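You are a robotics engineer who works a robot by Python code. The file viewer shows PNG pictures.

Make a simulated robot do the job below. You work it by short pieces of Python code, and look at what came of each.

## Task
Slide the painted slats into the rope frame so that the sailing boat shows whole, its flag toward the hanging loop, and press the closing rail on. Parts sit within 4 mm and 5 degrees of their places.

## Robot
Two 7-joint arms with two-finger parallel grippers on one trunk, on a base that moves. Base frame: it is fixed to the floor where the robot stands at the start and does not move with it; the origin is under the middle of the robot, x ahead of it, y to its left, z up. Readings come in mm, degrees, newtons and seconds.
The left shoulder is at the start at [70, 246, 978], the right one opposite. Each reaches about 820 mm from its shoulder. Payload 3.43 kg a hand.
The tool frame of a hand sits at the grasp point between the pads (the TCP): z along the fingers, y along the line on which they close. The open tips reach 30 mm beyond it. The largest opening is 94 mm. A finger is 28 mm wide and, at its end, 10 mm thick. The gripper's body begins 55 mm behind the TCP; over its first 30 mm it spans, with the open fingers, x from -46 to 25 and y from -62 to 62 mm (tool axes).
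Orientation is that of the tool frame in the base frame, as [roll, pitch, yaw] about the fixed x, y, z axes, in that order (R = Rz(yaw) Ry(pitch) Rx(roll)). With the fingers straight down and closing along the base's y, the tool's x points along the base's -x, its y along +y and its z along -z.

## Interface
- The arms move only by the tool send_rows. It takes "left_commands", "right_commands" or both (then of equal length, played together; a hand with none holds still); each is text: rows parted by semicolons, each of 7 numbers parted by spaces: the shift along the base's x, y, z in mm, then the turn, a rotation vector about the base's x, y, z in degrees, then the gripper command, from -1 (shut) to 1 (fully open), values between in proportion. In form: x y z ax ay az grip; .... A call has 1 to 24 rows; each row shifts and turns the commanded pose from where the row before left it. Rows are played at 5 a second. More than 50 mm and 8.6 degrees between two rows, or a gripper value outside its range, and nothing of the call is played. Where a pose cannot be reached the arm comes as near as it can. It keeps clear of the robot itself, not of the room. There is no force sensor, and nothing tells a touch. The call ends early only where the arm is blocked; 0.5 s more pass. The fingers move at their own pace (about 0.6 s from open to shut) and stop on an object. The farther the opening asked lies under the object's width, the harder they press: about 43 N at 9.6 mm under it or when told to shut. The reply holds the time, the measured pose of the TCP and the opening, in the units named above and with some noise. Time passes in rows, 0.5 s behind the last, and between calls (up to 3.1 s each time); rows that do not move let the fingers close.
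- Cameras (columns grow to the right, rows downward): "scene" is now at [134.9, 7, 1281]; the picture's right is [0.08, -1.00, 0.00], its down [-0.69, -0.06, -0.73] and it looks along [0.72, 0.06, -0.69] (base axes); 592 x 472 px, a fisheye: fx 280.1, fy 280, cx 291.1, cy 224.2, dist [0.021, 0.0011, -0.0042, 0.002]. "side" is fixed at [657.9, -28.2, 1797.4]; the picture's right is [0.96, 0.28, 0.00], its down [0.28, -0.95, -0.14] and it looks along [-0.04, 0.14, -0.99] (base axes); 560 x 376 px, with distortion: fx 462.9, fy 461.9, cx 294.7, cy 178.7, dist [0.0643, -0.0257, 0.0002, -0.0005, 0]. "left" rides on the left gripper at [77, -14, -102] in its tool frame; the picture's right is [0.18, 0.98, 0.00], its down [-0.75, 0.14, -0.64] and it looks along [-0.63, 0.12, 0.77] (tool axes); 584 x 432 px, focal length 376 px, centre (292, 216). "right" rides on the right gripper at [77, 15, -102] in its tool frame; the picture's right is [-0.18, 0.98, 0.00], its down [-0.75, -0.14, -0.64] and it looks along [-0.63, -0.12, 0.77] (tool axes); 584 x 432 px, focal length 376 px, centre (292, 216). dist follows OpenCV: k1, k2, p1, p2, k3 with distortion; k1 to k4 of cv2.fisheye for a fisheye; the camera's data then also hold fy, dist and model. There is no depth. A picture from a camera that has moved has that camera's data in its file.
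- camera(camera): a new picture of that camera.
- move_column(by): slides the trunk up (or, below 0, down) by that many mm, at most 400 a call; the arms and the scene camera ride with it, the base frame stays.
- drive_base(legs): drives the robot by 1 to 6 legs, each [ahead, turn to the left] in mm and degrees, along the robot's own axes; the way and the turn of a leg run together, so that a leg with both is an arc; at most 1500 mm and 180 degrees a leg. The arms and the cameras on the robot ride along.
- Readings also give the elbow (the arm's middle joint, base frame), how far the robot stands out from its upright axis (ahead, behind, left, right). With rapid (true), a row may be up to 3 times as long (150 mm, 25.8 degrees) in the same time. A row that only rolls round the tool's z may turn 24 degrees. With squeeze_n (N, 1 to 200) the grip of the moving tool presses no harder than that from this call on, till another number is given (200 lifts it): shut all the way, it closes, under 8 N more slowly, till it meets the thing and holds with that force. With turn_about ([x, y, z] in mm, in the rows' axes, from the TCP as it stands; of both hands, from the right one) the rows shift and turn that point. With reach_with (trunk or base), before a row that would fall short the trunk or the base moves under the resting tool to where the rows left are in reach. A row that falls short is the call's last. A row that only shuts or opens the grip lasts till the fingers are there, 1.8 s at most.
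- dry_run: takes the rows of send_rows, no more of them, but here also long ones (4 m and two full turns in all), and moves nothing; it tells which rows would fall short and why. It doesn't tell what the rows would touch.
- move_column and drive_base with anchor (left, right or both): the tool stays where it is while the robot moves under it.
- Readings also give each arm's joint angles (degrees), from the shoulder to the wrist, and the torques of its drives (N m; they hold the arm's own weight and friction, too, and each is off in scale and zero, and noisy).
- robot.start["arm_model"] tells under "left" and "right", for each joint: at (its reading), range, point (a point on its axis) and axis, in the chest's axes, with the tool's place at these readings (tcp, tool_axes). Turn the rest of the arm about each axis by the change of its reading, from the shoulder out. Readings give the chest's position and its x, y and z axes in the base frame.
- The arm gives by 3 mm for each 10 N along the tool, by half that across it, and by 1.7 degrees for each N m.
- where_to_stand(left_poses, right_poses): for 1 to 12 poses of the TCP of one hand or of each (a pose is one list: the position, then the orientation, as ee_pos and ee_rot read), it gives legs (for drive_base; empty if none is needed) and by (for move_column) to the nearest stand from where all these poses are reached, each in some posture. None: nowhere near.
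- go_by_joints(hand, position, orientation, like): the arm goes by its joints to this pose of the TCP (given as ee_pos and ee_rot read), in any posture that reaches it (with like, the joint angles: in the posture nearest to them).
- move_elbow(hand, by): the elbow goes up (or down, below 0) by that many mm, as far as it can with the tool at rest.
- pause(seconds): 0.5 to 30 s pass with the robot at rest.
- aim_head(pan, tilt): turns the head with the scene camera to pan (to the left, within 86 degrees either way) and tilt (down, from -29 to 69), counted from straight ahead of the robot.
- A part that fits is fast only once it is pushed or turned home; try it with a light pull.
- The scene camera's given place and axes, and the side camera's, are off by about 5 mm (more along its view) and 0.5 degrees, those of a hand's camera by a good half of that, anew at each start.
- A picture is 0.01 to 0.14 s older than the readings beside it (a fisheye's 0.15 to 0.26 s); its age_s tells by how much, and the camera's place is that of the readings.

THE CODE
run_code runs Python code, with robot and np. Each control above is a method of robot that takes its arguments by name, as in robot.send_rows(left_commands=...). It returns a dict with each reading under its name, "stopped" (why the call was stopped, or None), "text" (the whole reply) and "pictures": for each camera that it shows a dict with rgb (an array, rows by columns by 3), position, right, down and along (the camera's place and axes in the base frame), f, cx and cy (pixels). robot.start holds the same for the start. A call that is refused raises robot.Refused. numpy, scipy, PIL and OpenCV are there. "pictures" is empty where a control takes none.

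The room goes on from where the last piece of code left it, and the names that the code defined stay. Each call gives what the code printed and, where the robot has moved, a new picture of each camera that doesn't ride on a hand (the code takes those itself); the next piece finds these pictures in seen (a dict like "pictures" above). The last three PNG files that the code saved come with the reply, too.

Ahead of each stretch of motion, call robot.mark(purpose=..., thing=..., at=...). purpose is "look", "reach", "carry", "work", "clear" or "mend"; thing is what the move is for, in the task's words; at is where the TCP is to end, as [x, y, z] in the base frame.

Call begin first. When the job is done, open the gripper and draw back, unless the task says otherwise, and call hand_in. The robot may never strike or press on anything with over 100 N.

Request:
begin()

```text
The code runs in /workdir/runs/start0.
time_s: 0.0
left_ee_pos: [322.3, 157.6, 1129.0]
left_ee_rot: [179.9, 0.0, 180.0]
left_grip_width: 93.8
left_joint angles: [157.1, 43.5, 74.1, 103.7, 90.1, 140.6, -171.4]
left_joint torques: [7.38, -2.83, 4.89, -5.95, 0.04, -0.02, 0.04]
left_elbow: [168.4, 426.8, 1182.7]
right_ee_pos: [393.1, -159.5, 1110.7]
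right_ee_rot: [179.9, 0.1, -179.9]
right_grip_width: 94.2
right_joint angles: [169.6, 29.1, 44.9, 95.7, 12.7, -119.7, 82.5]
right_joint torques: [8.0, -1.23, 3.67, -7.01, 0.17, -0.09, -0.04]
right_elbow: [138.6, -370.0, 1233.9]
trunk travel left (down, up): [-558.0, 282.0]
robot x, y, heading: [-1.0, -0.6, -0.1]
stands out: [445.0, 272.0, 497.0, 448.0]
chest position: [-0.9, 0.0, 978.5]
chest axes: [[1.0, 0.0, -0.0001], [0.0, 1.0, 0.0], [0.0001, 0.0, 1.0]]
head pan, tilt: [4.6, 43.5]
at 0 s; pictures: scene, side
```

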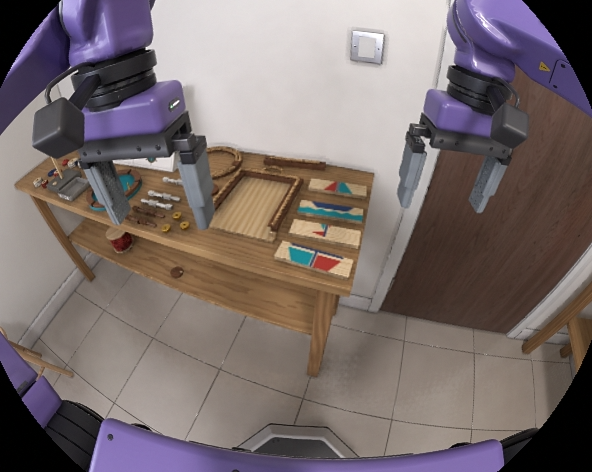

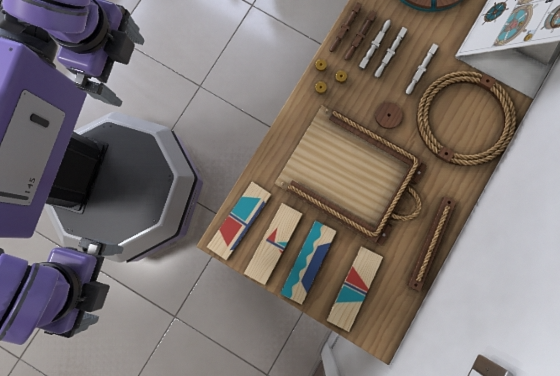

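```python
from PIL import Image
import cv2
print(robot.start.keys())
for k,v in robot.start['pictures'].items():
    print(k,{a:b for a,b in v.items() if a!='rgb'})
def up(rgb,box,s,name):
    im=Image.fromarray(rgb).crop(box); im=im.resize((int(im.width*s),int(im.height*s)),Image.BICUBIC); im.save(name)
P=robot.start['pictures']
up(P['side']['rgb'],(180,80,480,376),4,'a.png')
up(P['scene']['rgb'],(180,130,400,310),5,'b.png')
print(robot.start['arm_model'])
```

```text
dict_keys(['stopped', 'text', 'time_s', 'left_ee_pos', 'left_ee_rot', 'left_grip_width', 'left_joint angles', 'left_joint torques', 'left_elbow', 'right_ee_pos', 'right_ee_rot', 'right_grip_width', 'right_joint angles', 'right_joint torques', 'right_elbow', 'trunk travel left (down, up)', 'robot x, y, heading', 'stands out', 'chest position', 'chest axes', 'head pan, tilt', 'pictures', 'arm_model'])
scene {'position': array([ 134.9,    7. , 1281. ]), 'right': array([ 0.081 , -0.9967,  0.    ]), 'down': array([-0.6857, -0.0557, -0.7257]), 'along': array([ 0.7233,  0.0588, -0.688 ]), 'f': 280.1, 'cx': 291.1, 'cy': 224.2, 'fy': 280.0, 'dist': array([ 0.021 ,  0.0011, -0.0042,  0.002 ]), 'model': 'fisheye', 'age_s': 0.221}
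right {'position': array([ 315.7, -145.6, 1210. ]), 'right': array([0.1828, 0.9831, 0.0024]), 'down': array([ 0.7527, -0.1415,  0.643 ]), 'along': array([ 0.6325, -0.1157, -0.7659]), 'f': 376.0, 'cx': 292.0, 'cy': 216.0, 'age_s': 0.046}
left {'position': array([ 245.1,  142.8, 1231.3]), 'right': array([-1.832e-01,  9.830e-01,  2.000e-04]), 'down': array([0.7545, 0.1405, 0.641 ]), 'along': array([ 0.6302,  0.1177, -0.7675]), 'f': 376.0, 'cx': 292.0, 'cy': 216.0, 'age_s': 0.029}
side {'position': array([ 657.9,  -28.2, 1797.4]), 'right': array([0.9587, 0.2843, 0.    ]), 'down': array([ 0.2813, -0.9488, -0.1433]), 'along': array([-0.0407,  0.1374, -0.9897]), 'f': 462.9, 'cx': 294.7, 'cy': 178.7, 'fy': 461.9, 'dist': array([ 0.0643, -0.0257,  0.0002, -0.0005,  0.    ]), 'model': 'radial', 'age_s': 0.061}
{'left': {'at': [157.08, 43.45, 74.13, 103.71, 90.08, 140.65, -171.38], 'range': [[-66.0, 170.0], [-23.0, 147.0], [-147.0, 147.0], [2.0, 144.0], [-164.0, 164.0], [-164.0, 164.0], [-172.0, 172.0]], 'point': [[69.9, 177.1, 0.1], [69.9, 246.3, 0.1], [94.5, 306.0, 58.2], [166.9, 424.7, 208.6], [224.4, 349.5, 266.7], [321.8, 158.2, 341.8], [321.8, 158.2, 286.8]], 'axis': [[0.0, -1.0, 0.0], [-0.9211, 0.0, 0.3894], [-0.2827, -0.6877, -0.6687], [0.8127, 0.1986, -0.5478], [-0.428, 0.8414, -0.33], [0.1293, 0.8563, 0.5], [-0.0003, 0.0003, 1.0]], 'slides': [False, False, False, False, False, False, False], 'tcp': [321.8, 158.1, 151.8], 'tool_axes': [[-1.0, -0.0004, -0.0003], [-0.0003, 1.0, -0.0003], [0.0003, -0.0003, -1.0]]}, 'right': {'at': [169.6, 29.09, 44.86, 95.68, 12.74, -119.74, 82.46], 'range': [[-66.0, 170.0], [-23.0, 147.0], [-147.0, 147.0], [2.0, 144.0], [-164.0, 164.0], [-164.0, 164.0], [-172.0, 172.0]], 'point': [[69.9, -177.1, 0.1], [69.9, -246.3, 0.1], [83.6, -288.5, 74.7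], [138.1, -368.8, 255.1], [224.1, -310.6, 294.3], [392.4, -160.1, 322.4], [392.4, -160.0, 267.4]], 'axis': [[0.0, -1.0, 0.0], [0.9836, 0.0, -0.1804], [0.1577, -0.4863, 0.8595], [-0.6316, 0.6194, 0.4663], [0.7397, 0.6615, 0.1234], [0.8592, -0.1115, -0.4994], [0.0011, 0.0012, -1.0]], 'slides': [False, False, False, False, False, False, False], 'tcp': [392.6, -159.9, 132.4], 'tool_axes': [[-1.0, -0.0018, -0.0011], [-0.0018, 1.0, 0.0012], [0.0011, 0.0012, -1.0]]}}
at 0 s; pictures: a.png, b.png
```

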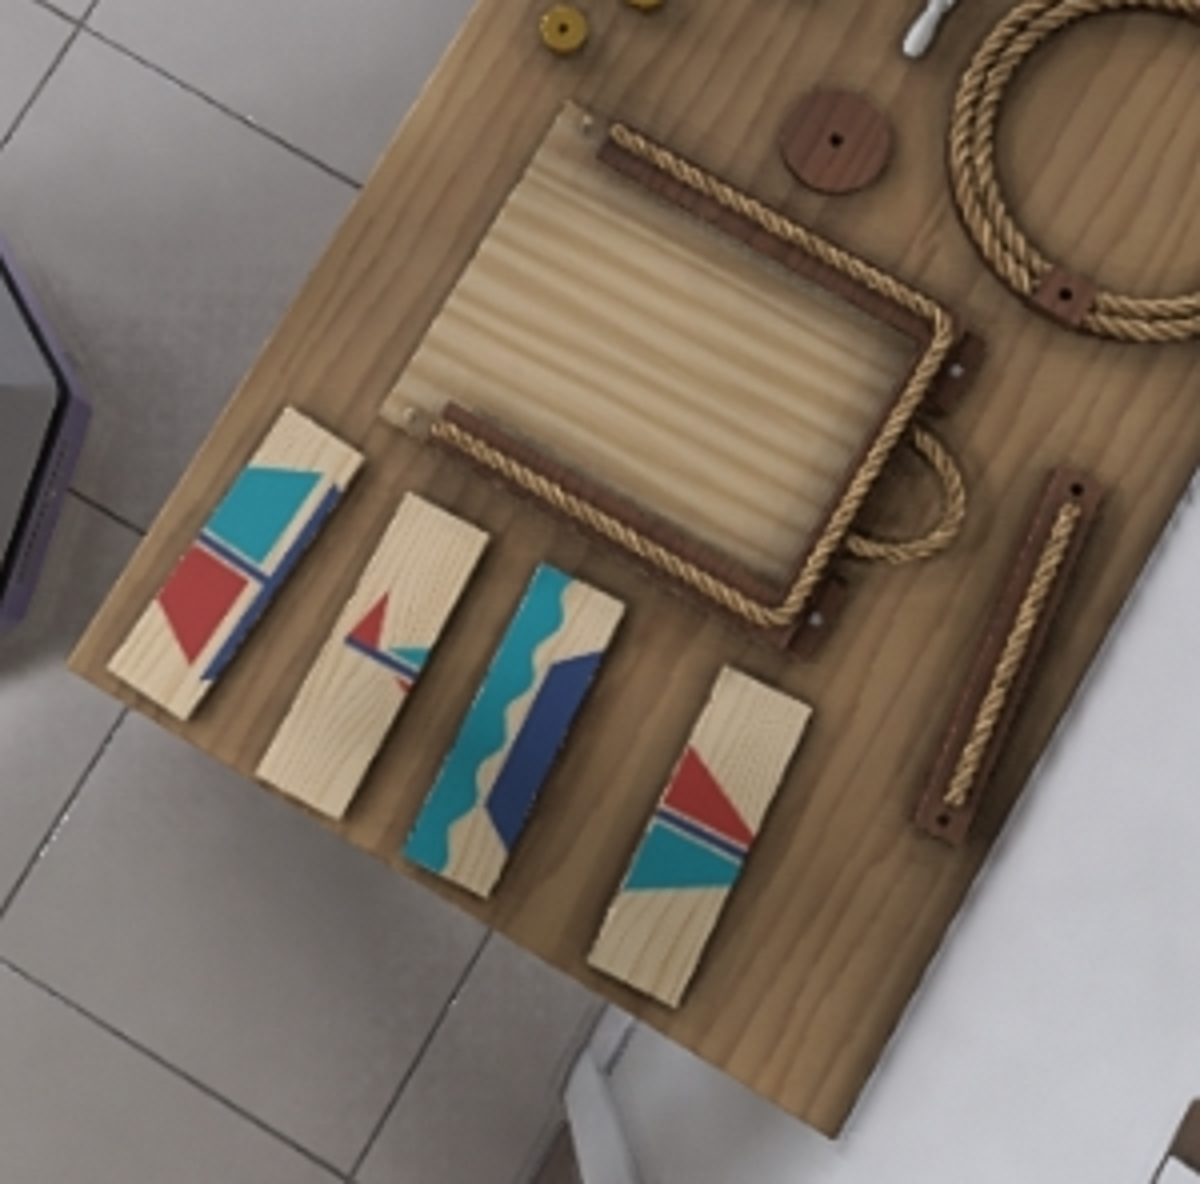

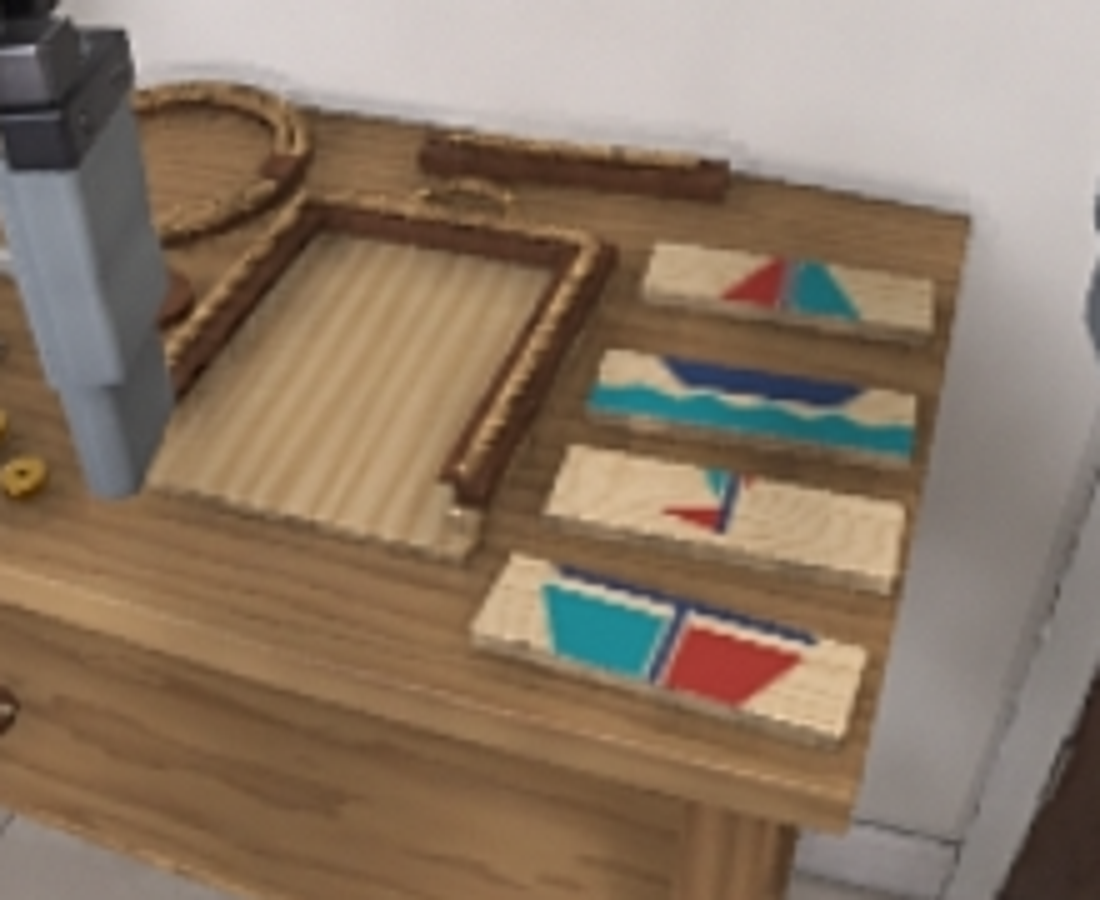

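```python
def ray(c,uv):
    uv=np.array(uv,float).reshape(-1,1,2)
    K=np.array([[c['f'],0,c['cx']],[0,c.get('fy',c['f']),c['cy']],[0,0,1.]])
    m=c.get('model')
    if m=='fisheye': n=cv2.fisheye.undistortPoints(uv,K,np.array(c['dist'],float))
    elif m=='radial': n=cv2.undistortPoints(uv,K,np.array(c['dist'],float))
    else: n=cv2.undistortPoints(uv,K,None)
    n=n.reshape(-1,2)
    d=n[:,:1]*c['right']+n[:,1:]*c['down']+c['along']
    return d/np.linalg.norm(d,axis=1,keepdims=True)
def proj(c,X):
    X=np.array(X,float).reshape(-1,3)-c['position']
    Y=np.stack([X@c['right'],X@c['down'],X@c['along']],1)
    K=np.array([[c['f'],0,c['cx']],[0,c.get('fy',c['f']),c['cy']],[0,0,1.]])
    m=c.get('model');z=np.zeros(3)
    if m=='fisheye': return cv2.fisheye.projectPoints(Y.reshape(-1,1,3),z,z,K,np.array(c['dist'],float))[0].reshape(-1,2)
    return cv2.projectPoints(Y,z,z,K,np.array(c['dist'],float) if m=='radial' else None)[0].reshape(-1,2)
def onz(c,uv,z):
    d=ray(c,uv);p=c['position'];return p+d*((z-p[2])/d[:,2:3])
def tri(obs):
    A=np.zeros((3,3));b=np.zeros(3)
    for c,uv in obs:
        d=ray(c,uv)[0];M=np.eye(3)-np.outer(d,d);A+=M;b+=M@c['position']
    X=np.linalg.solve(A,b)
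    return X,[round(float(np.linalg.norm(np.cross(X-c['position'],ray(c,uv)[0]))),1) for c,uv in obs]
np.set_printoptions(precision=1,suppress=True,linewidth=150)
S=lambda x,y:(180+(x+.5)/4-.5,80+(y+.5)/4-.5)
C=lambda x,y:(180+(x+.5)/5-.5,130+(y+.5)/5-.5)
pairs={'A near left':((289,406),(473,627)),'A far left':((364,456),(513,554)),'A far right':((187,720),(866,647)),'A near right':((108,664),(840,729)),
'B nl':((408,492),(544,508)),'B fl':((490,535),(570,447)),'B fr':((340,820),(905,502)),'B nr':((257,775),(892,577)),
'C nl':((540,563),(587,407)),'C fl':((626,603),(607,350)),'C fr':((489,897),(916,394)),'C nr':((405,860),(910,455)),
'D nl':((727,665),(642,289)),'D fl':((812,708),(655,243)),'D fr':((678,1006),(934,280)),'D nr':((588,962),(934,331)),
'table nr':((68,662),(856,783)),'table fr':((835,1138),(970,215)),'board nr':((379,411),(466,545))}
for k,(a,b) in pairs.items(): print(k,*tri([(P['side'],S(*a)),(P['scene'],C(*b))]))
Image.fromarray(np.hstack([P['left']['rgb'],P['right']['rgb']])).save('a.png')
```

```text
A near left [530.3  77.2 808.4] [0.6, 0.6]
A far left [576.8  63.5 807.3] [0.1, 0.1]
A far right [529.  -96.5 811.3] [0.2, 0.2]
A near right [481.  -81.1 815. ] [1.0, 1.0]
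B nl [605.2  51.5 810.2] [0.2, 0.2]
B fl [653.7  42.4 806. ] [0.5, 0.5]
B fr [ 620.8 -122.5  812.4] [0.1, 0.1]
B nr [ 572.6 -112.6  810.4] [0.3, 0.3]
C nl [683.5  35.7 807.4] [0.6, 0.6]
C fl [733.2  28.2 806.3] [0.4, 0.4]
C fr [ 705.9 -137.7  810.4] [0.0, 0.0]
C nr [ 659.2 -131.2  808.6] [1.4, 1.4]
D nl [793.3  11.6 805.1] [0.1, 0.1]
D fl [842.    4.1 804.7] [1.2, 1.2]
D fr [ 813.5 -161.5  810.1] [0.2, 0.2]
D nr [ 763.6 -154.6  809.7] [0.4, 0.4]
table nr [459.1 -87.1 807.9] [1.7, 1.7]
table fr [ 909.  -201.3  797.8] [0.9, 0.9]
board nr [577.8  87.2 810.5] [1.5, 1.5]
at 0 s; pictures: a.png
```

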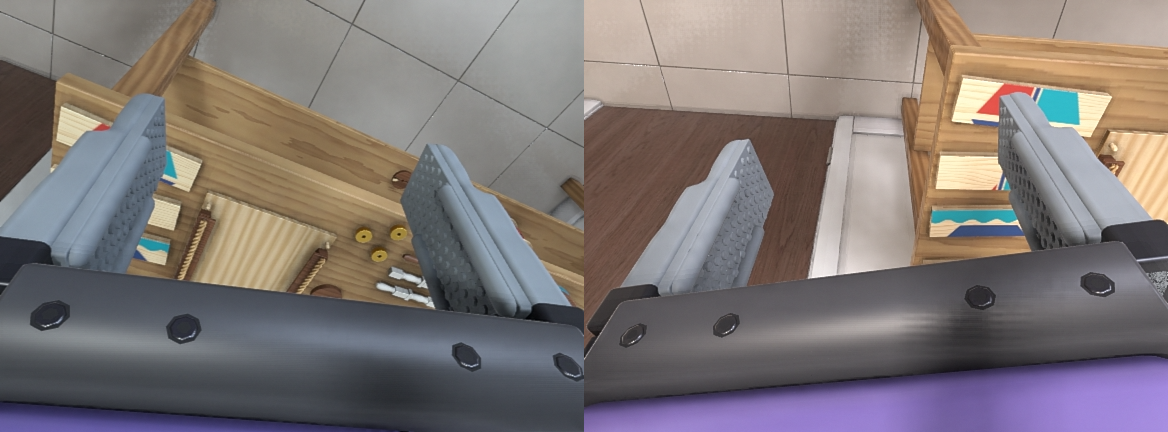

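```python
def grab(cam,n=4):
    ps=[robot.camera(camera=cam)['pictures'][cam] for i in range(n)]
    c=dict(ps[-1]); c['rgb']=np.mean([p['rgb'].astype(float) for p in ps],0).round().astype(np.uint8)
    for k in ['position','right','down','along']: c[k]=np.mean([p[k] for p in ps],0)
    return c
def rect(c,z,o,ang,ur,vr,s=3,grid=20,name=None):
    # plan view: u (along ang) up, v (left) to the left
    a=np.radians(ang);eu=np.array([np.cos(a),np.sin(a),0]);ev=np.array([-np.sin(a),np.cos(a),0])
    us=np.arange(ur[1],ur[0],-1/s);vs=np.arange(vr[1],vr[0],-1/s)
    U,V=np.meshgrid(us,vs,indexing='ij')
    X=np.array([o[0],o[1],z])+U[...,None]*eu+V[...,None]*ev
    uv=proj(c,X.reshape(-1,3)).reshape(U.shape+(2,)).astype(np.float32)
    im=cv2.remap(c['rgb'],uv[...,0],uv[...,1],cv2.INTER_CUBIC)
    if grid:
        for u in range(int(np.ceil(ur[0]/grid))*grid,int(ur[1])+1,grid):
            y=int(round((ur[1]-u)*s));cv2.line(im,(0,y),(8,y),(255,255,0),1);cv2.putText(im,str(u),(10,y+4),0,.38,(255,255,0),1)
            for v in range(int(np.ceil(vr[0]/grid))*grid,int(vr[1])+1,grid):
                x=int(round((vr[1]-v)*s));cv2.circle(im,(x,y),1,(0,255,0),-1)
        for v in range(int(np.ceil(vr[0]/grid))*grid,int(vr[1])+1,grid):
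            x=int(round((vr[1]-v)*s));cv2.line(im,(x,0),(x,8),(255,255,0),1);cv2.putText(im,str(v),(x-10,20),0,.38,(255,255,0),1)
    if name: Image.fromarray(im).save(name)
    return im
side0=grab('side',6);scene0=grab('scene',6)
rect(side0,808,(600,180),-14.2,(-130,370),(-310,150),2.5,name='a.png')
rect(scene0,808,(600,180),-14.2,(-130,370),(-310,150),2.5,name='b.png')
up(side0['rgb'],(260,90,470,310),6,'c.png')
```

```text
at 0 s; pictures: a.png, b.png, c.png
```

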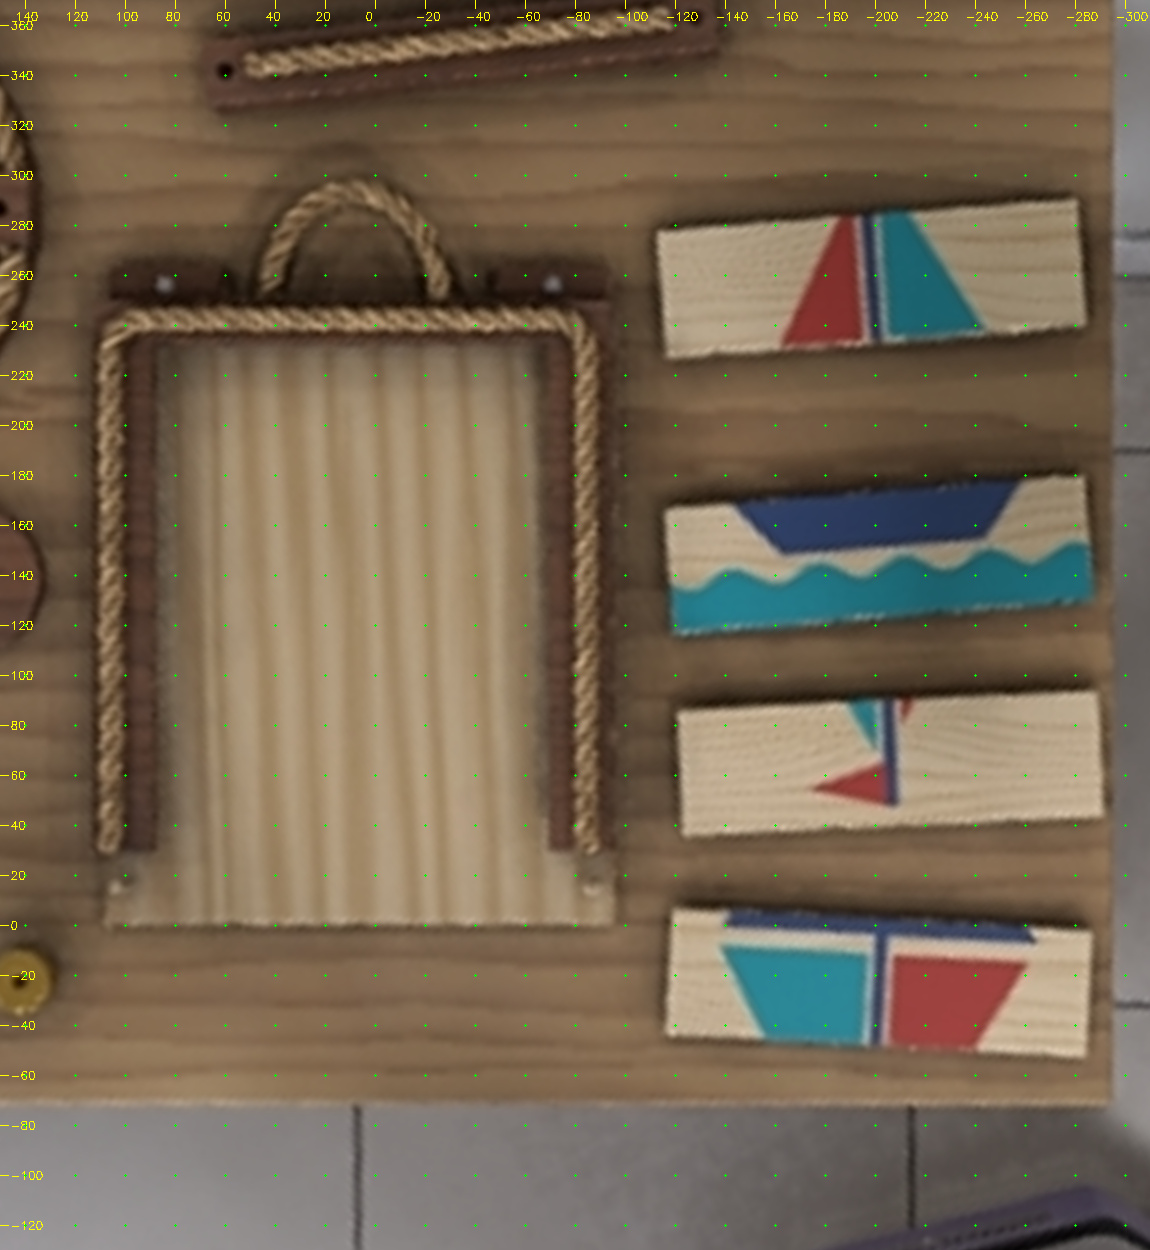

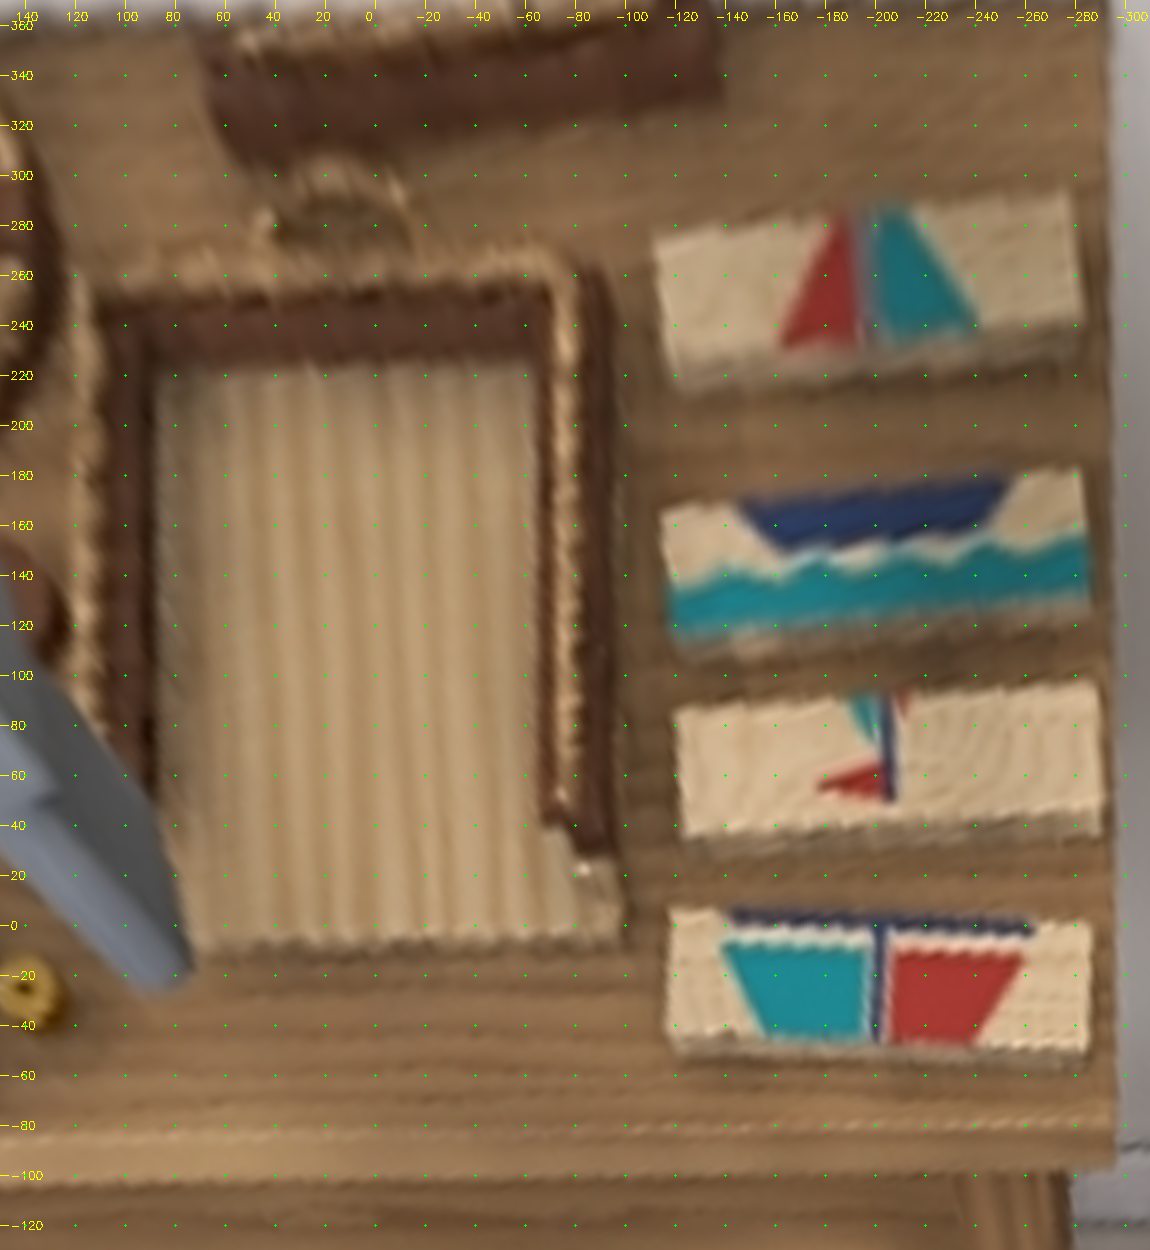

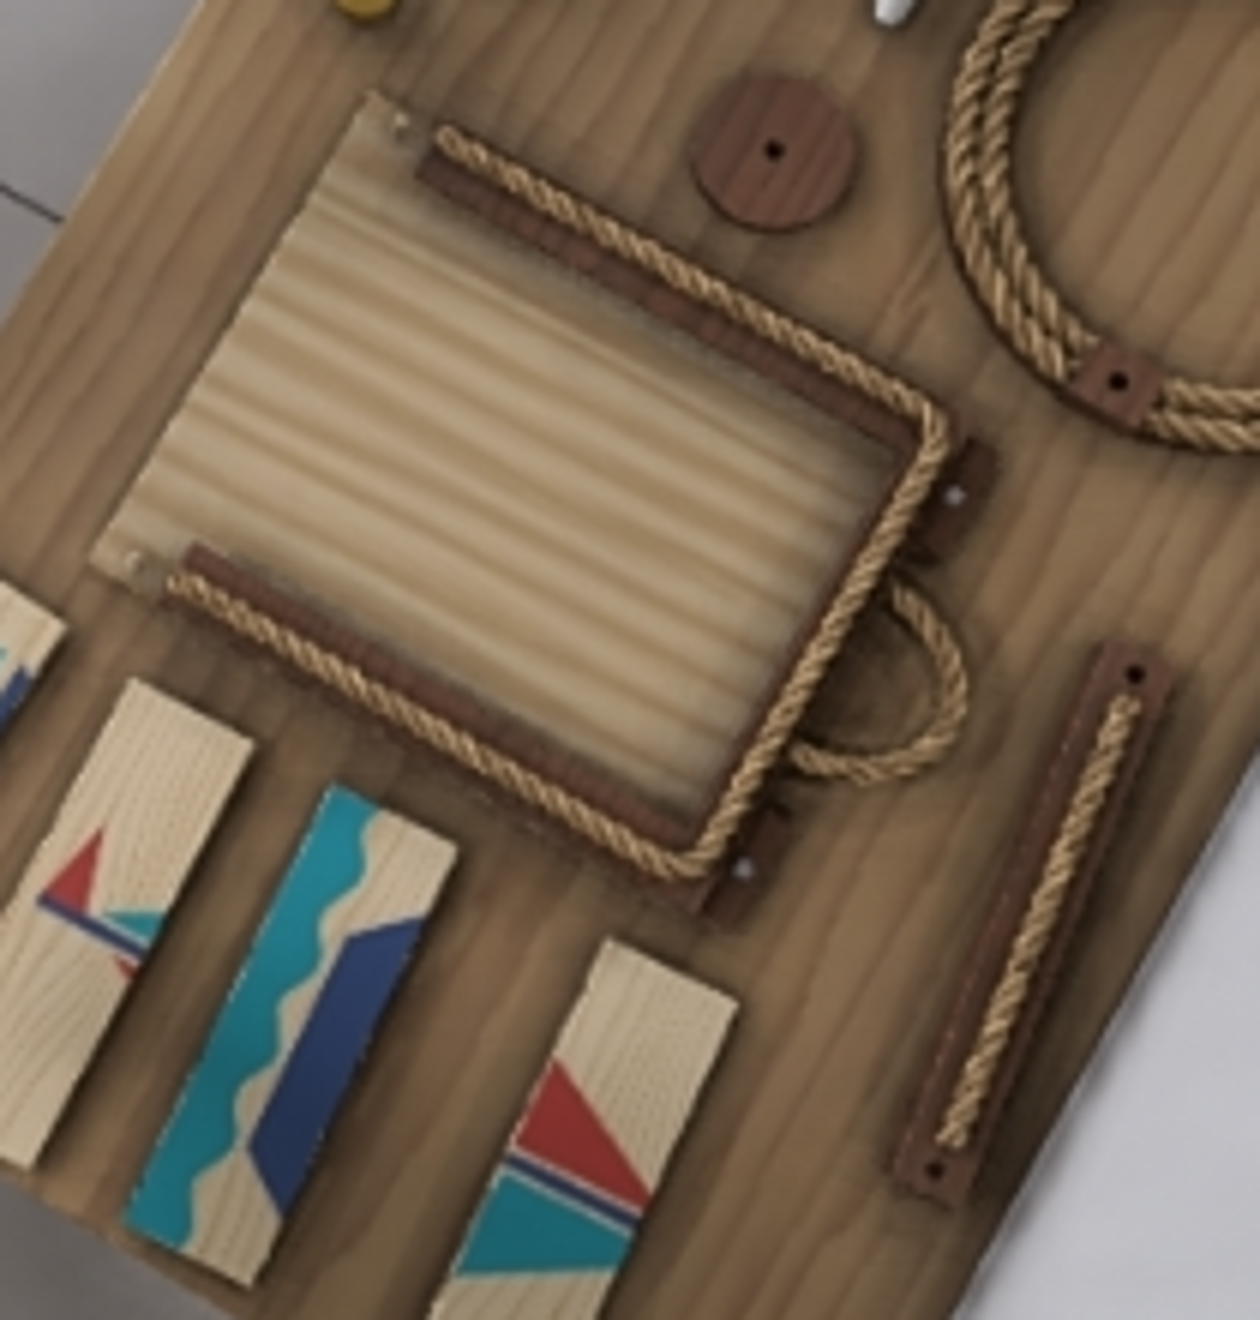

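```python
up(side0['rgb'],(0,0,560,376),2.5,'a.png')
up(scene0['rgb'],(0,0,592,472),2.5,'b.png')
rect(side0,808,(600,180),-14.2,(270,470),(-310,150),2.5,name='c.png')
```

```text
at 0 s; pictures: a.png, b.png, c.png
```

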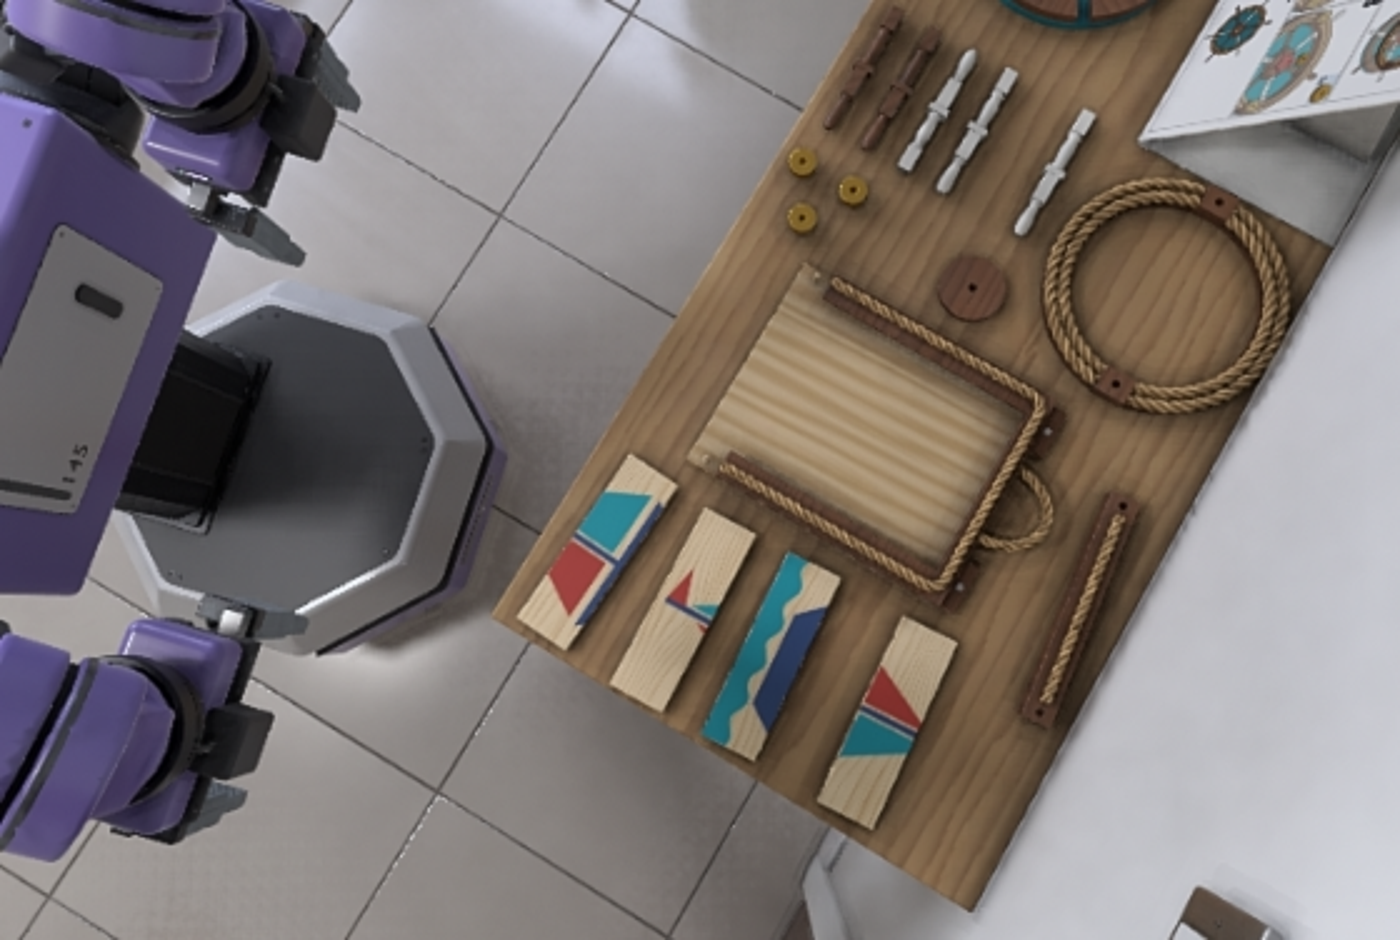

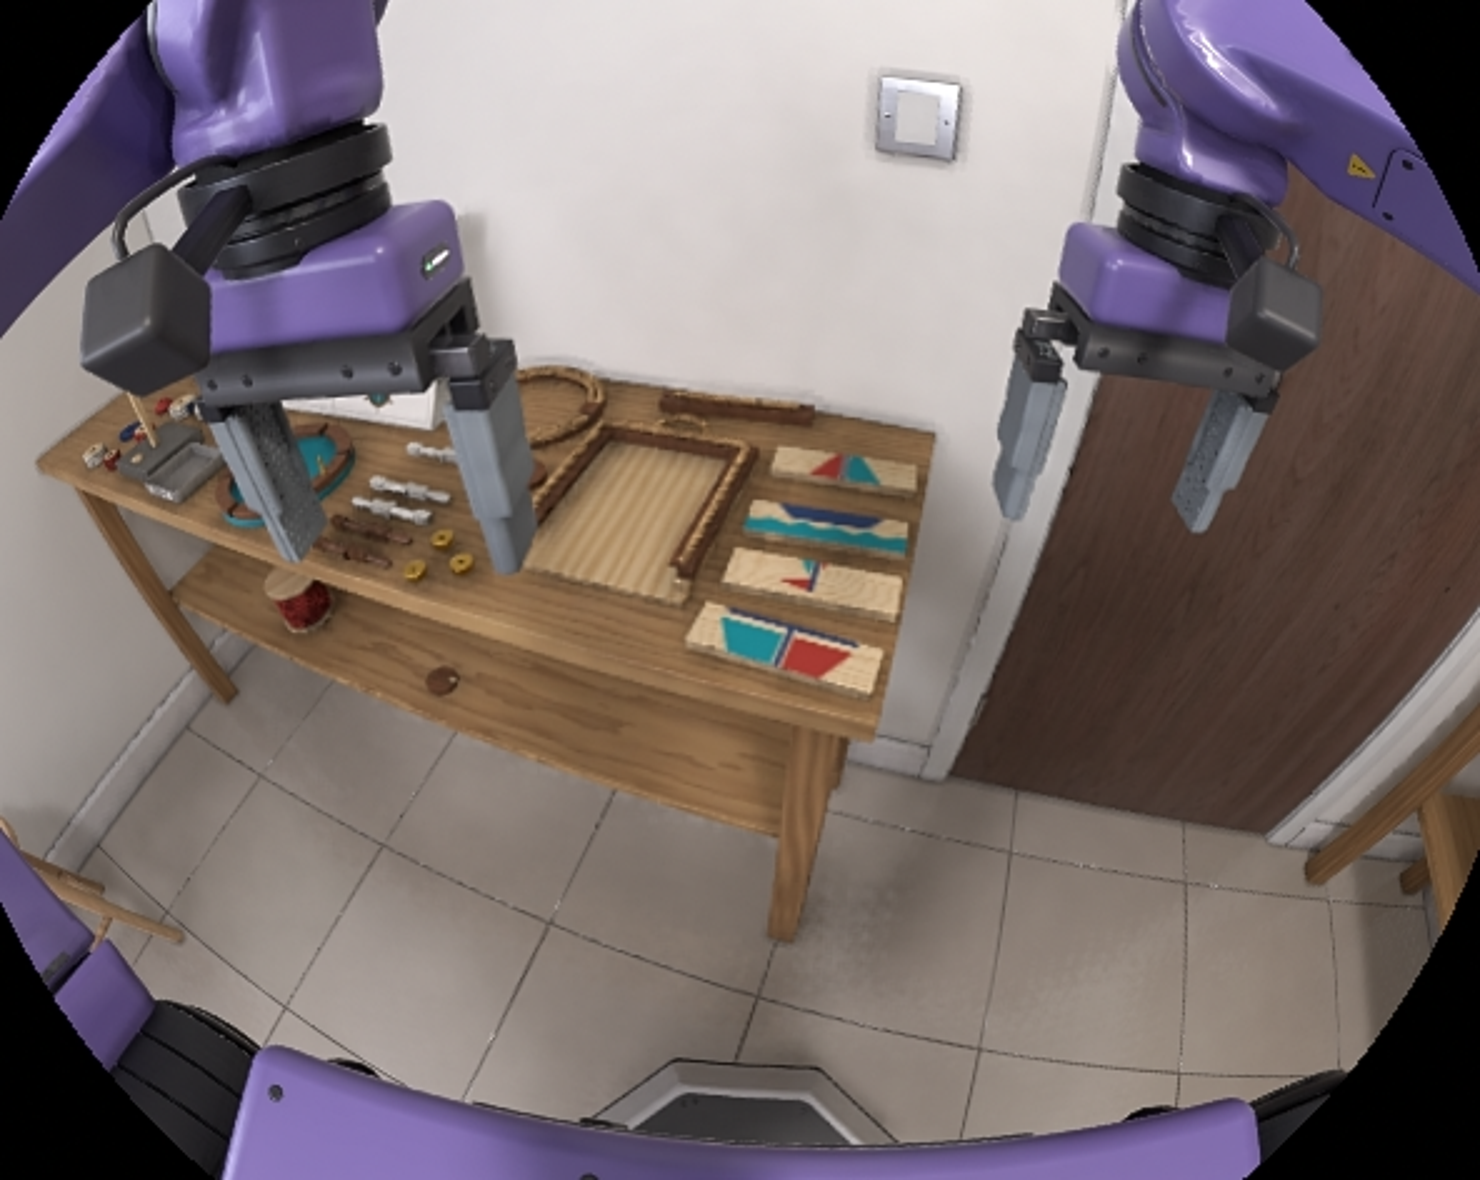

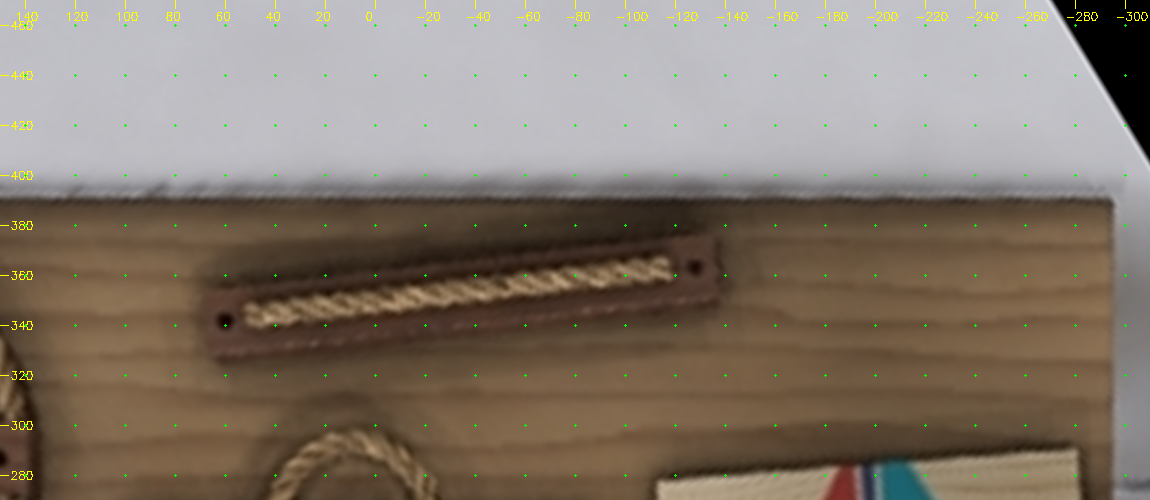

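```python
ANG=-14.2;O=np.array([600,180,0.])
eu=np.array([np.cos(np.radians(ANG)),np.sin(np.radians(ANG)),0]);ev=np.array([-eu[1],eu[0],0]);ez=np.array([0,0,1.])
RT=np.stack([eu,ev,ez],1)
T=lambda X:(np.array(X,float)-O)@RT
B=lambda U:np.array(U,float)@RT.T+O
F=lambda x,y,s=2.5:((x+.5)/s-.5,(y+.5)/s-.5)
print('robot',T([0,0,0]))
print('leg foot',T(onz(scene0,[F(770,935),F(795,942),F(222,703),F(237,695)],0)))
print('wall/floor',T(onz(scene0,[F(860,765),F(920,778),F(960,777),F(1260,832)],0)))
print('switch',[ (T(x[0]),x[1]) for x in [tri([(side0,F(1200,886)),(scene0,F(880,152))]),tri([(side0,F(1273,926)),(scene0,F(955,162))]),tri([(side0,F(1172,925)),(scene0,F(879,76))])]])
up(scene0['rgb'],(335,15,400,80),12,'a.png');up(side0['rgb'],(450,335,530,376),12,'b.png')
L=P['left']
print('knob',*(lambda x:(T(x[0]),x[1]))(tri([(L,(402,180)),(scene0,F(442,680))])))
for z in (250,300,350,400):
    print(z,'shelf',T(onz(scene0,[F(776,838),F(400,702),F(178,600)],z)).ravel())
print('base',tri([(side0,F(478,440)),(scene0,F(678,1060))]),tri([(side0,F(432,580)),(scene0,F(820,1068))]))
for z in (100,150,200,250): print(z,onz(side0,[F(506,452),F(462,590)],z).ravel())
print('rail hole L',T(onz(side0,[F(1123,506),F(1040,713)],820)))
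```

```text
robot [-537.5 -321.7    0. ]
leg foot [[ -34.7 -233.4    0. ]
 [ -34.2 -280.5    0. ]
 [ -54.  1218.3    0. ]
 [ -13.5 1191.9    0. ]]
wall/floor [[  372.   -306.5     0. ]
 [  376.5  -436.5     0. ]
 [  401.8  -521.1     0. ]
 [  414.5 -1275.1     0. ]]
switch [(array([ 390.7, -183.2, 1145.5]), [0.5, 0.5]), (array([ 436.4, -222.7, 1138.8]), [41.0, 41.0]), (array([ 346.5, -193.7, 1234.9]), [12.4, 12.4])]
knob [ 98.6 434.7 313.7] [1.4, 1.4]
250 shelf [  48.3 -204.5  250.    52.8  533.2  250.    43.9 1324.1  250. ]
300 shelf [  26.2 -208.2  300.    30.4  493.7  300.    22.  1246.2  300. ]
350 shelf [   4.  -212.   350.     8.1  454.2  350.     0.1 1168.4  350. ]
400 shelf [ -18.1 -215.7  400.   -14.3  414.6  400.   -21.9 1090.5  400. ]
base (array([243.6,  94.2, 201.8]), [6.8, 6.8]) (array([ 245.4, -106.4,  208.2]), [6.4, 6.4])
100 [ 262.2  103.8  100.   264.8 -106.5  100. ]
150 [ 273.9   99.9  150.   276.4 -104.2  150. ]
200 [ 285.5   96.   200.   288.  -101.9  200. ]
250 [297.2  92.1 250.  299.5 -99.6 250. ]
rail hole L [[ 339.4   57.   820. ]
 [ 360.9 -128.7  820. ]]
at 0 s; pictures: a.png, b.png
```

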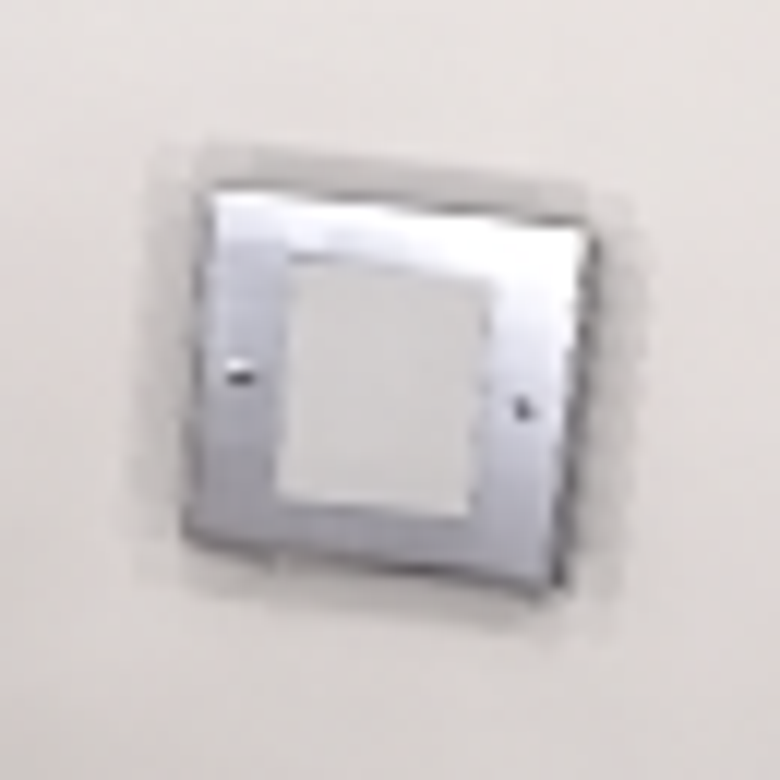

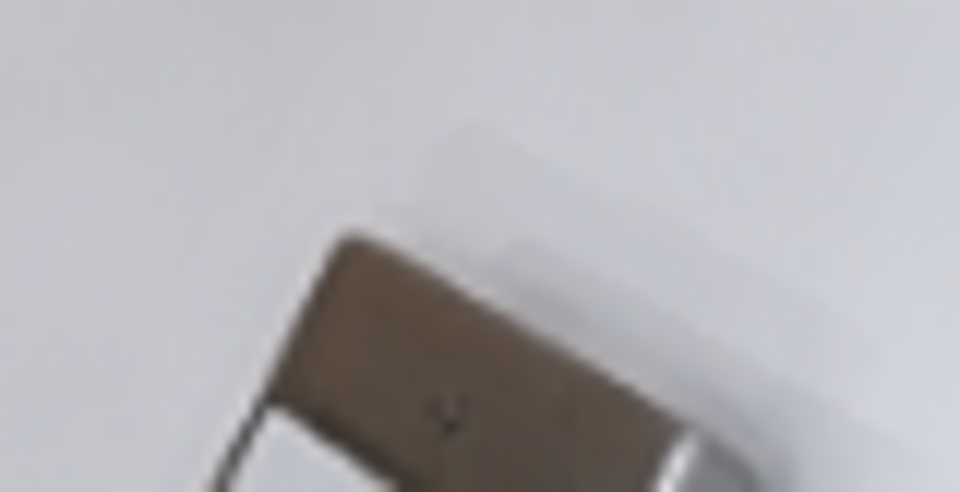

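```python
from scipy.spatial.transform import Rotation as Rot
from scipy.optimize import least_squares
AM=robot.start['arm_model']
def fk(q,h='right'):
    m=AM[h];R=np.eye(3);t=np.zeros(3);pts=[]
    for i in range(7):
        p=np.array(m['point'][i]);a=np.array(m['axis'][i]);a=a/np.linalg.norm(a)
        pts.append(R@p+t)
        Ri=Rot.from_rotvec(a*np.radians(q[i]-m['at'][i])).as_matrix()
        t=R@(p-Ri@p)+t;R=R@Ri
    return R@np.array(m['tcp'])+t,R@np.array(m['tool_axes']).T,np.array(pts)
p,R,pts=fk(AM['right']['at']);print(p,R,pts)
print('upper',np.linalg.norm(pts[3]-pts[1]),'fore',np.linalg.norm(pts[5]-pts[3]))
for q4 in (2,10,20,40,60,90,120,135,144):
    q=list(AM['right']['at']);q[3]=q4;pts=fk(q)[2];print(q4,np.linalg.norm(pts[5]-pts[1]).round())
def Rtool(xang,lean=0):
    # fingers down, tool x pointing at table angle xang (deg); lean: top of hand leans about tool x
    a=np.radians(xang+ANG);x=np.array([np.cos(a),np.sin(a),0]);z=np.array([0,0,-1.]);y=np.cross(z,x)
    return np.stack([x,y,z],1)@Rot.from_rotvec([np.radians(lean),0,0]).as_matrix()
rpy=lambda R:Rot.from_matrix(R).as_euler('xyz',degrees=True)
def pose(u,v,z,xa,lean=0): return list(B([u,v,z]))+list(rpy(Rtool(xa,lean)))
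print(Rtool(-90,15))
poses=[pose(65,-206,832,90),pose(-22,-202,832,90),pose(260,-198,832,-90),pose(150,-202,832,-90),pose(0,7,838,-90),pose(180,7,838,-90),pose(345,-35,835,-83,-15),pose(-40,7,838,-90)]
print(robot.where_to_stand(right_poses=poses))
print(robot.where_to_stand(left_poses=poses))
```

```text
[ 392.6 -159.9  132.4] [[-1. -0.  0.]
 [-0.  1.  0.]
 [-0.  0. -1.]] [[  69.9 -177.1    0.1]
 [  69.9 -246.3    0.1]
 [  83.6 -288.5   74.7]
 [ 138.1 -368.8  255.1]
 [ 224.1 -310.6  294.3]
 [ 392.4 -160.1  322.4]
 [ 392.4 -160.   267.4]]
upper 291.0025601261954 fore 335.78783480048827
2 625.0
10 627.0
20 625.0
40 607.0
60 570.0
90 484.0
120 365.0
135 297.0
144 253.0
[[-0.2 -0.9  0.3]
 [-1.   0.2 -0.1]
 [ 0.  -0.3 -1. ]]
{'stopped': None, 'text': 'legs: [[0.0, 48.4], [903.1, 0.0], [0.0, -48.4]]\nby: 100.0', 'legs': [[0.0, 48.4], [903.1, 0.0], [0.0, -48.4]], 'by': 100.0, 'pictures': {}}
{'stopped': None, 'text': 'legs: [[0.0, -45.0], [742.5, 0.0], [0.0, 45.0]]\nby: -100.0', 'legs': [[0.0, -45.0], [742.5, 0.0], [0.0, 45.0]], 'by': -100.0, 'pictures': {}}
at 0 s; pictures: scene, side
```

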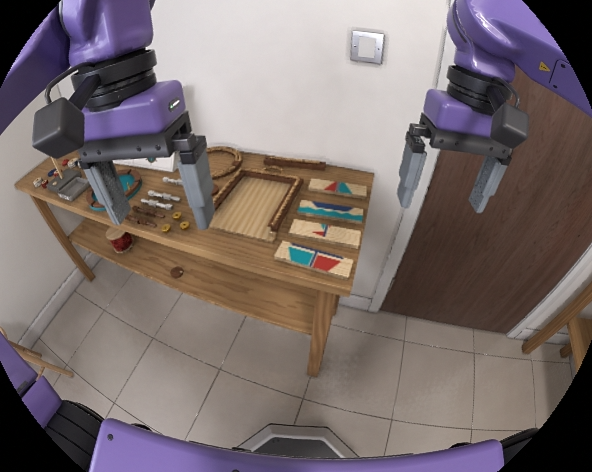

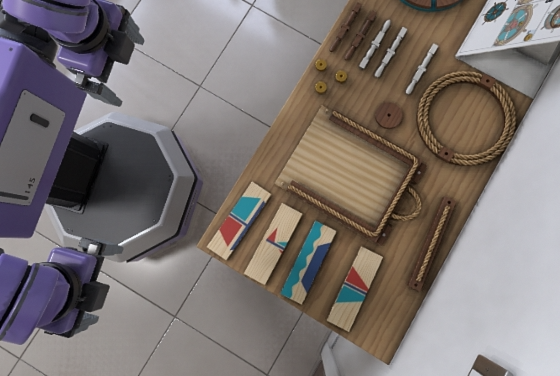

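```python
st=robot.start
def toolpose(r,h): return np.array(r[h+'_ee_pos'],float),Rot.from_euler('xyz',r[h+'_ee_rot'],degrees=True).as_matrix()
def overlay(c,box,s,lines,name=None,pts=None):
    im=Image.fromarray(c['rgb']).crop(box); im=np.array(im.resize((int(im.width*s),int(im.height*s)),Image.BICUBIC))
    cv=lambda X:((proj(c,X)-box[:2]+.5)*s-.5)
    for l,col in lines:
        l=np.array(l,float);l=np.concatenate([np.linspace(a,b,8) for a,b in zip(l[:-1],l[1:])])
        cv2.polylines(im,[(cv(l)*16).round().astype(np.int32)],False,col,1,cv2.LINE_AA,4)
    if pts is not None:
        for x in cv(pts): cv2.drawMarker(im,tuple(int(round(a)) for a in x),(0,255,0),cv2.MARKER_CROSS,9,1)
    if name: Image.fromarray(im).save(name)
    return im
def rectl(p,R,x0,x1,y,z): return [p+R@np.array(a) for a in [(x0,-y,z),(x1,-y,z),(x1,y,z),(x0,y,z),(x0,-y,z)]]
def circ(p,R,r,z): return [p+R@np.array([r*np.cos(a),r*np.sin(a),z]) for a in np.linspace(0,2*np.pi,25)]
for h,box,nm in (('left',(10,0,240,240),'a.png'),('right',(380,0,560,230),'b.png')):
    p,R=toolpose(st,h)
    overlay(scene0,box,5,[(rectl(p,R,-14,14,47,30),(0,255,0)),(rectl(p,R,-25,25,50,-55),(255,255,0)),(rectl(p,R,-46,25,50,-85),(255,0,0)),(circ(p,R,42,-135),(0,255,255))],nm)
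ims=[]
for h,box in (('left',(0,0,160,130)),('right',(0,230,160,360))):
    p,R=toolpose(st,h)
    ims.append(overlay(side0,box,5,[(rectl(p,R,-14,14,47,30),(0,255,0)),(rectl(p,R,-25,25,50,-55),(255,255,0)),(rectl(p,R,-46,25,50,-85),(255,0,0)),(circ(p,R,42,-135),(0,255,255))]))
Image.fromarray(np.vstack(ims)).save('c.png')
```

```text
at 0 s; pictures: a.png, b.png, c.png
```

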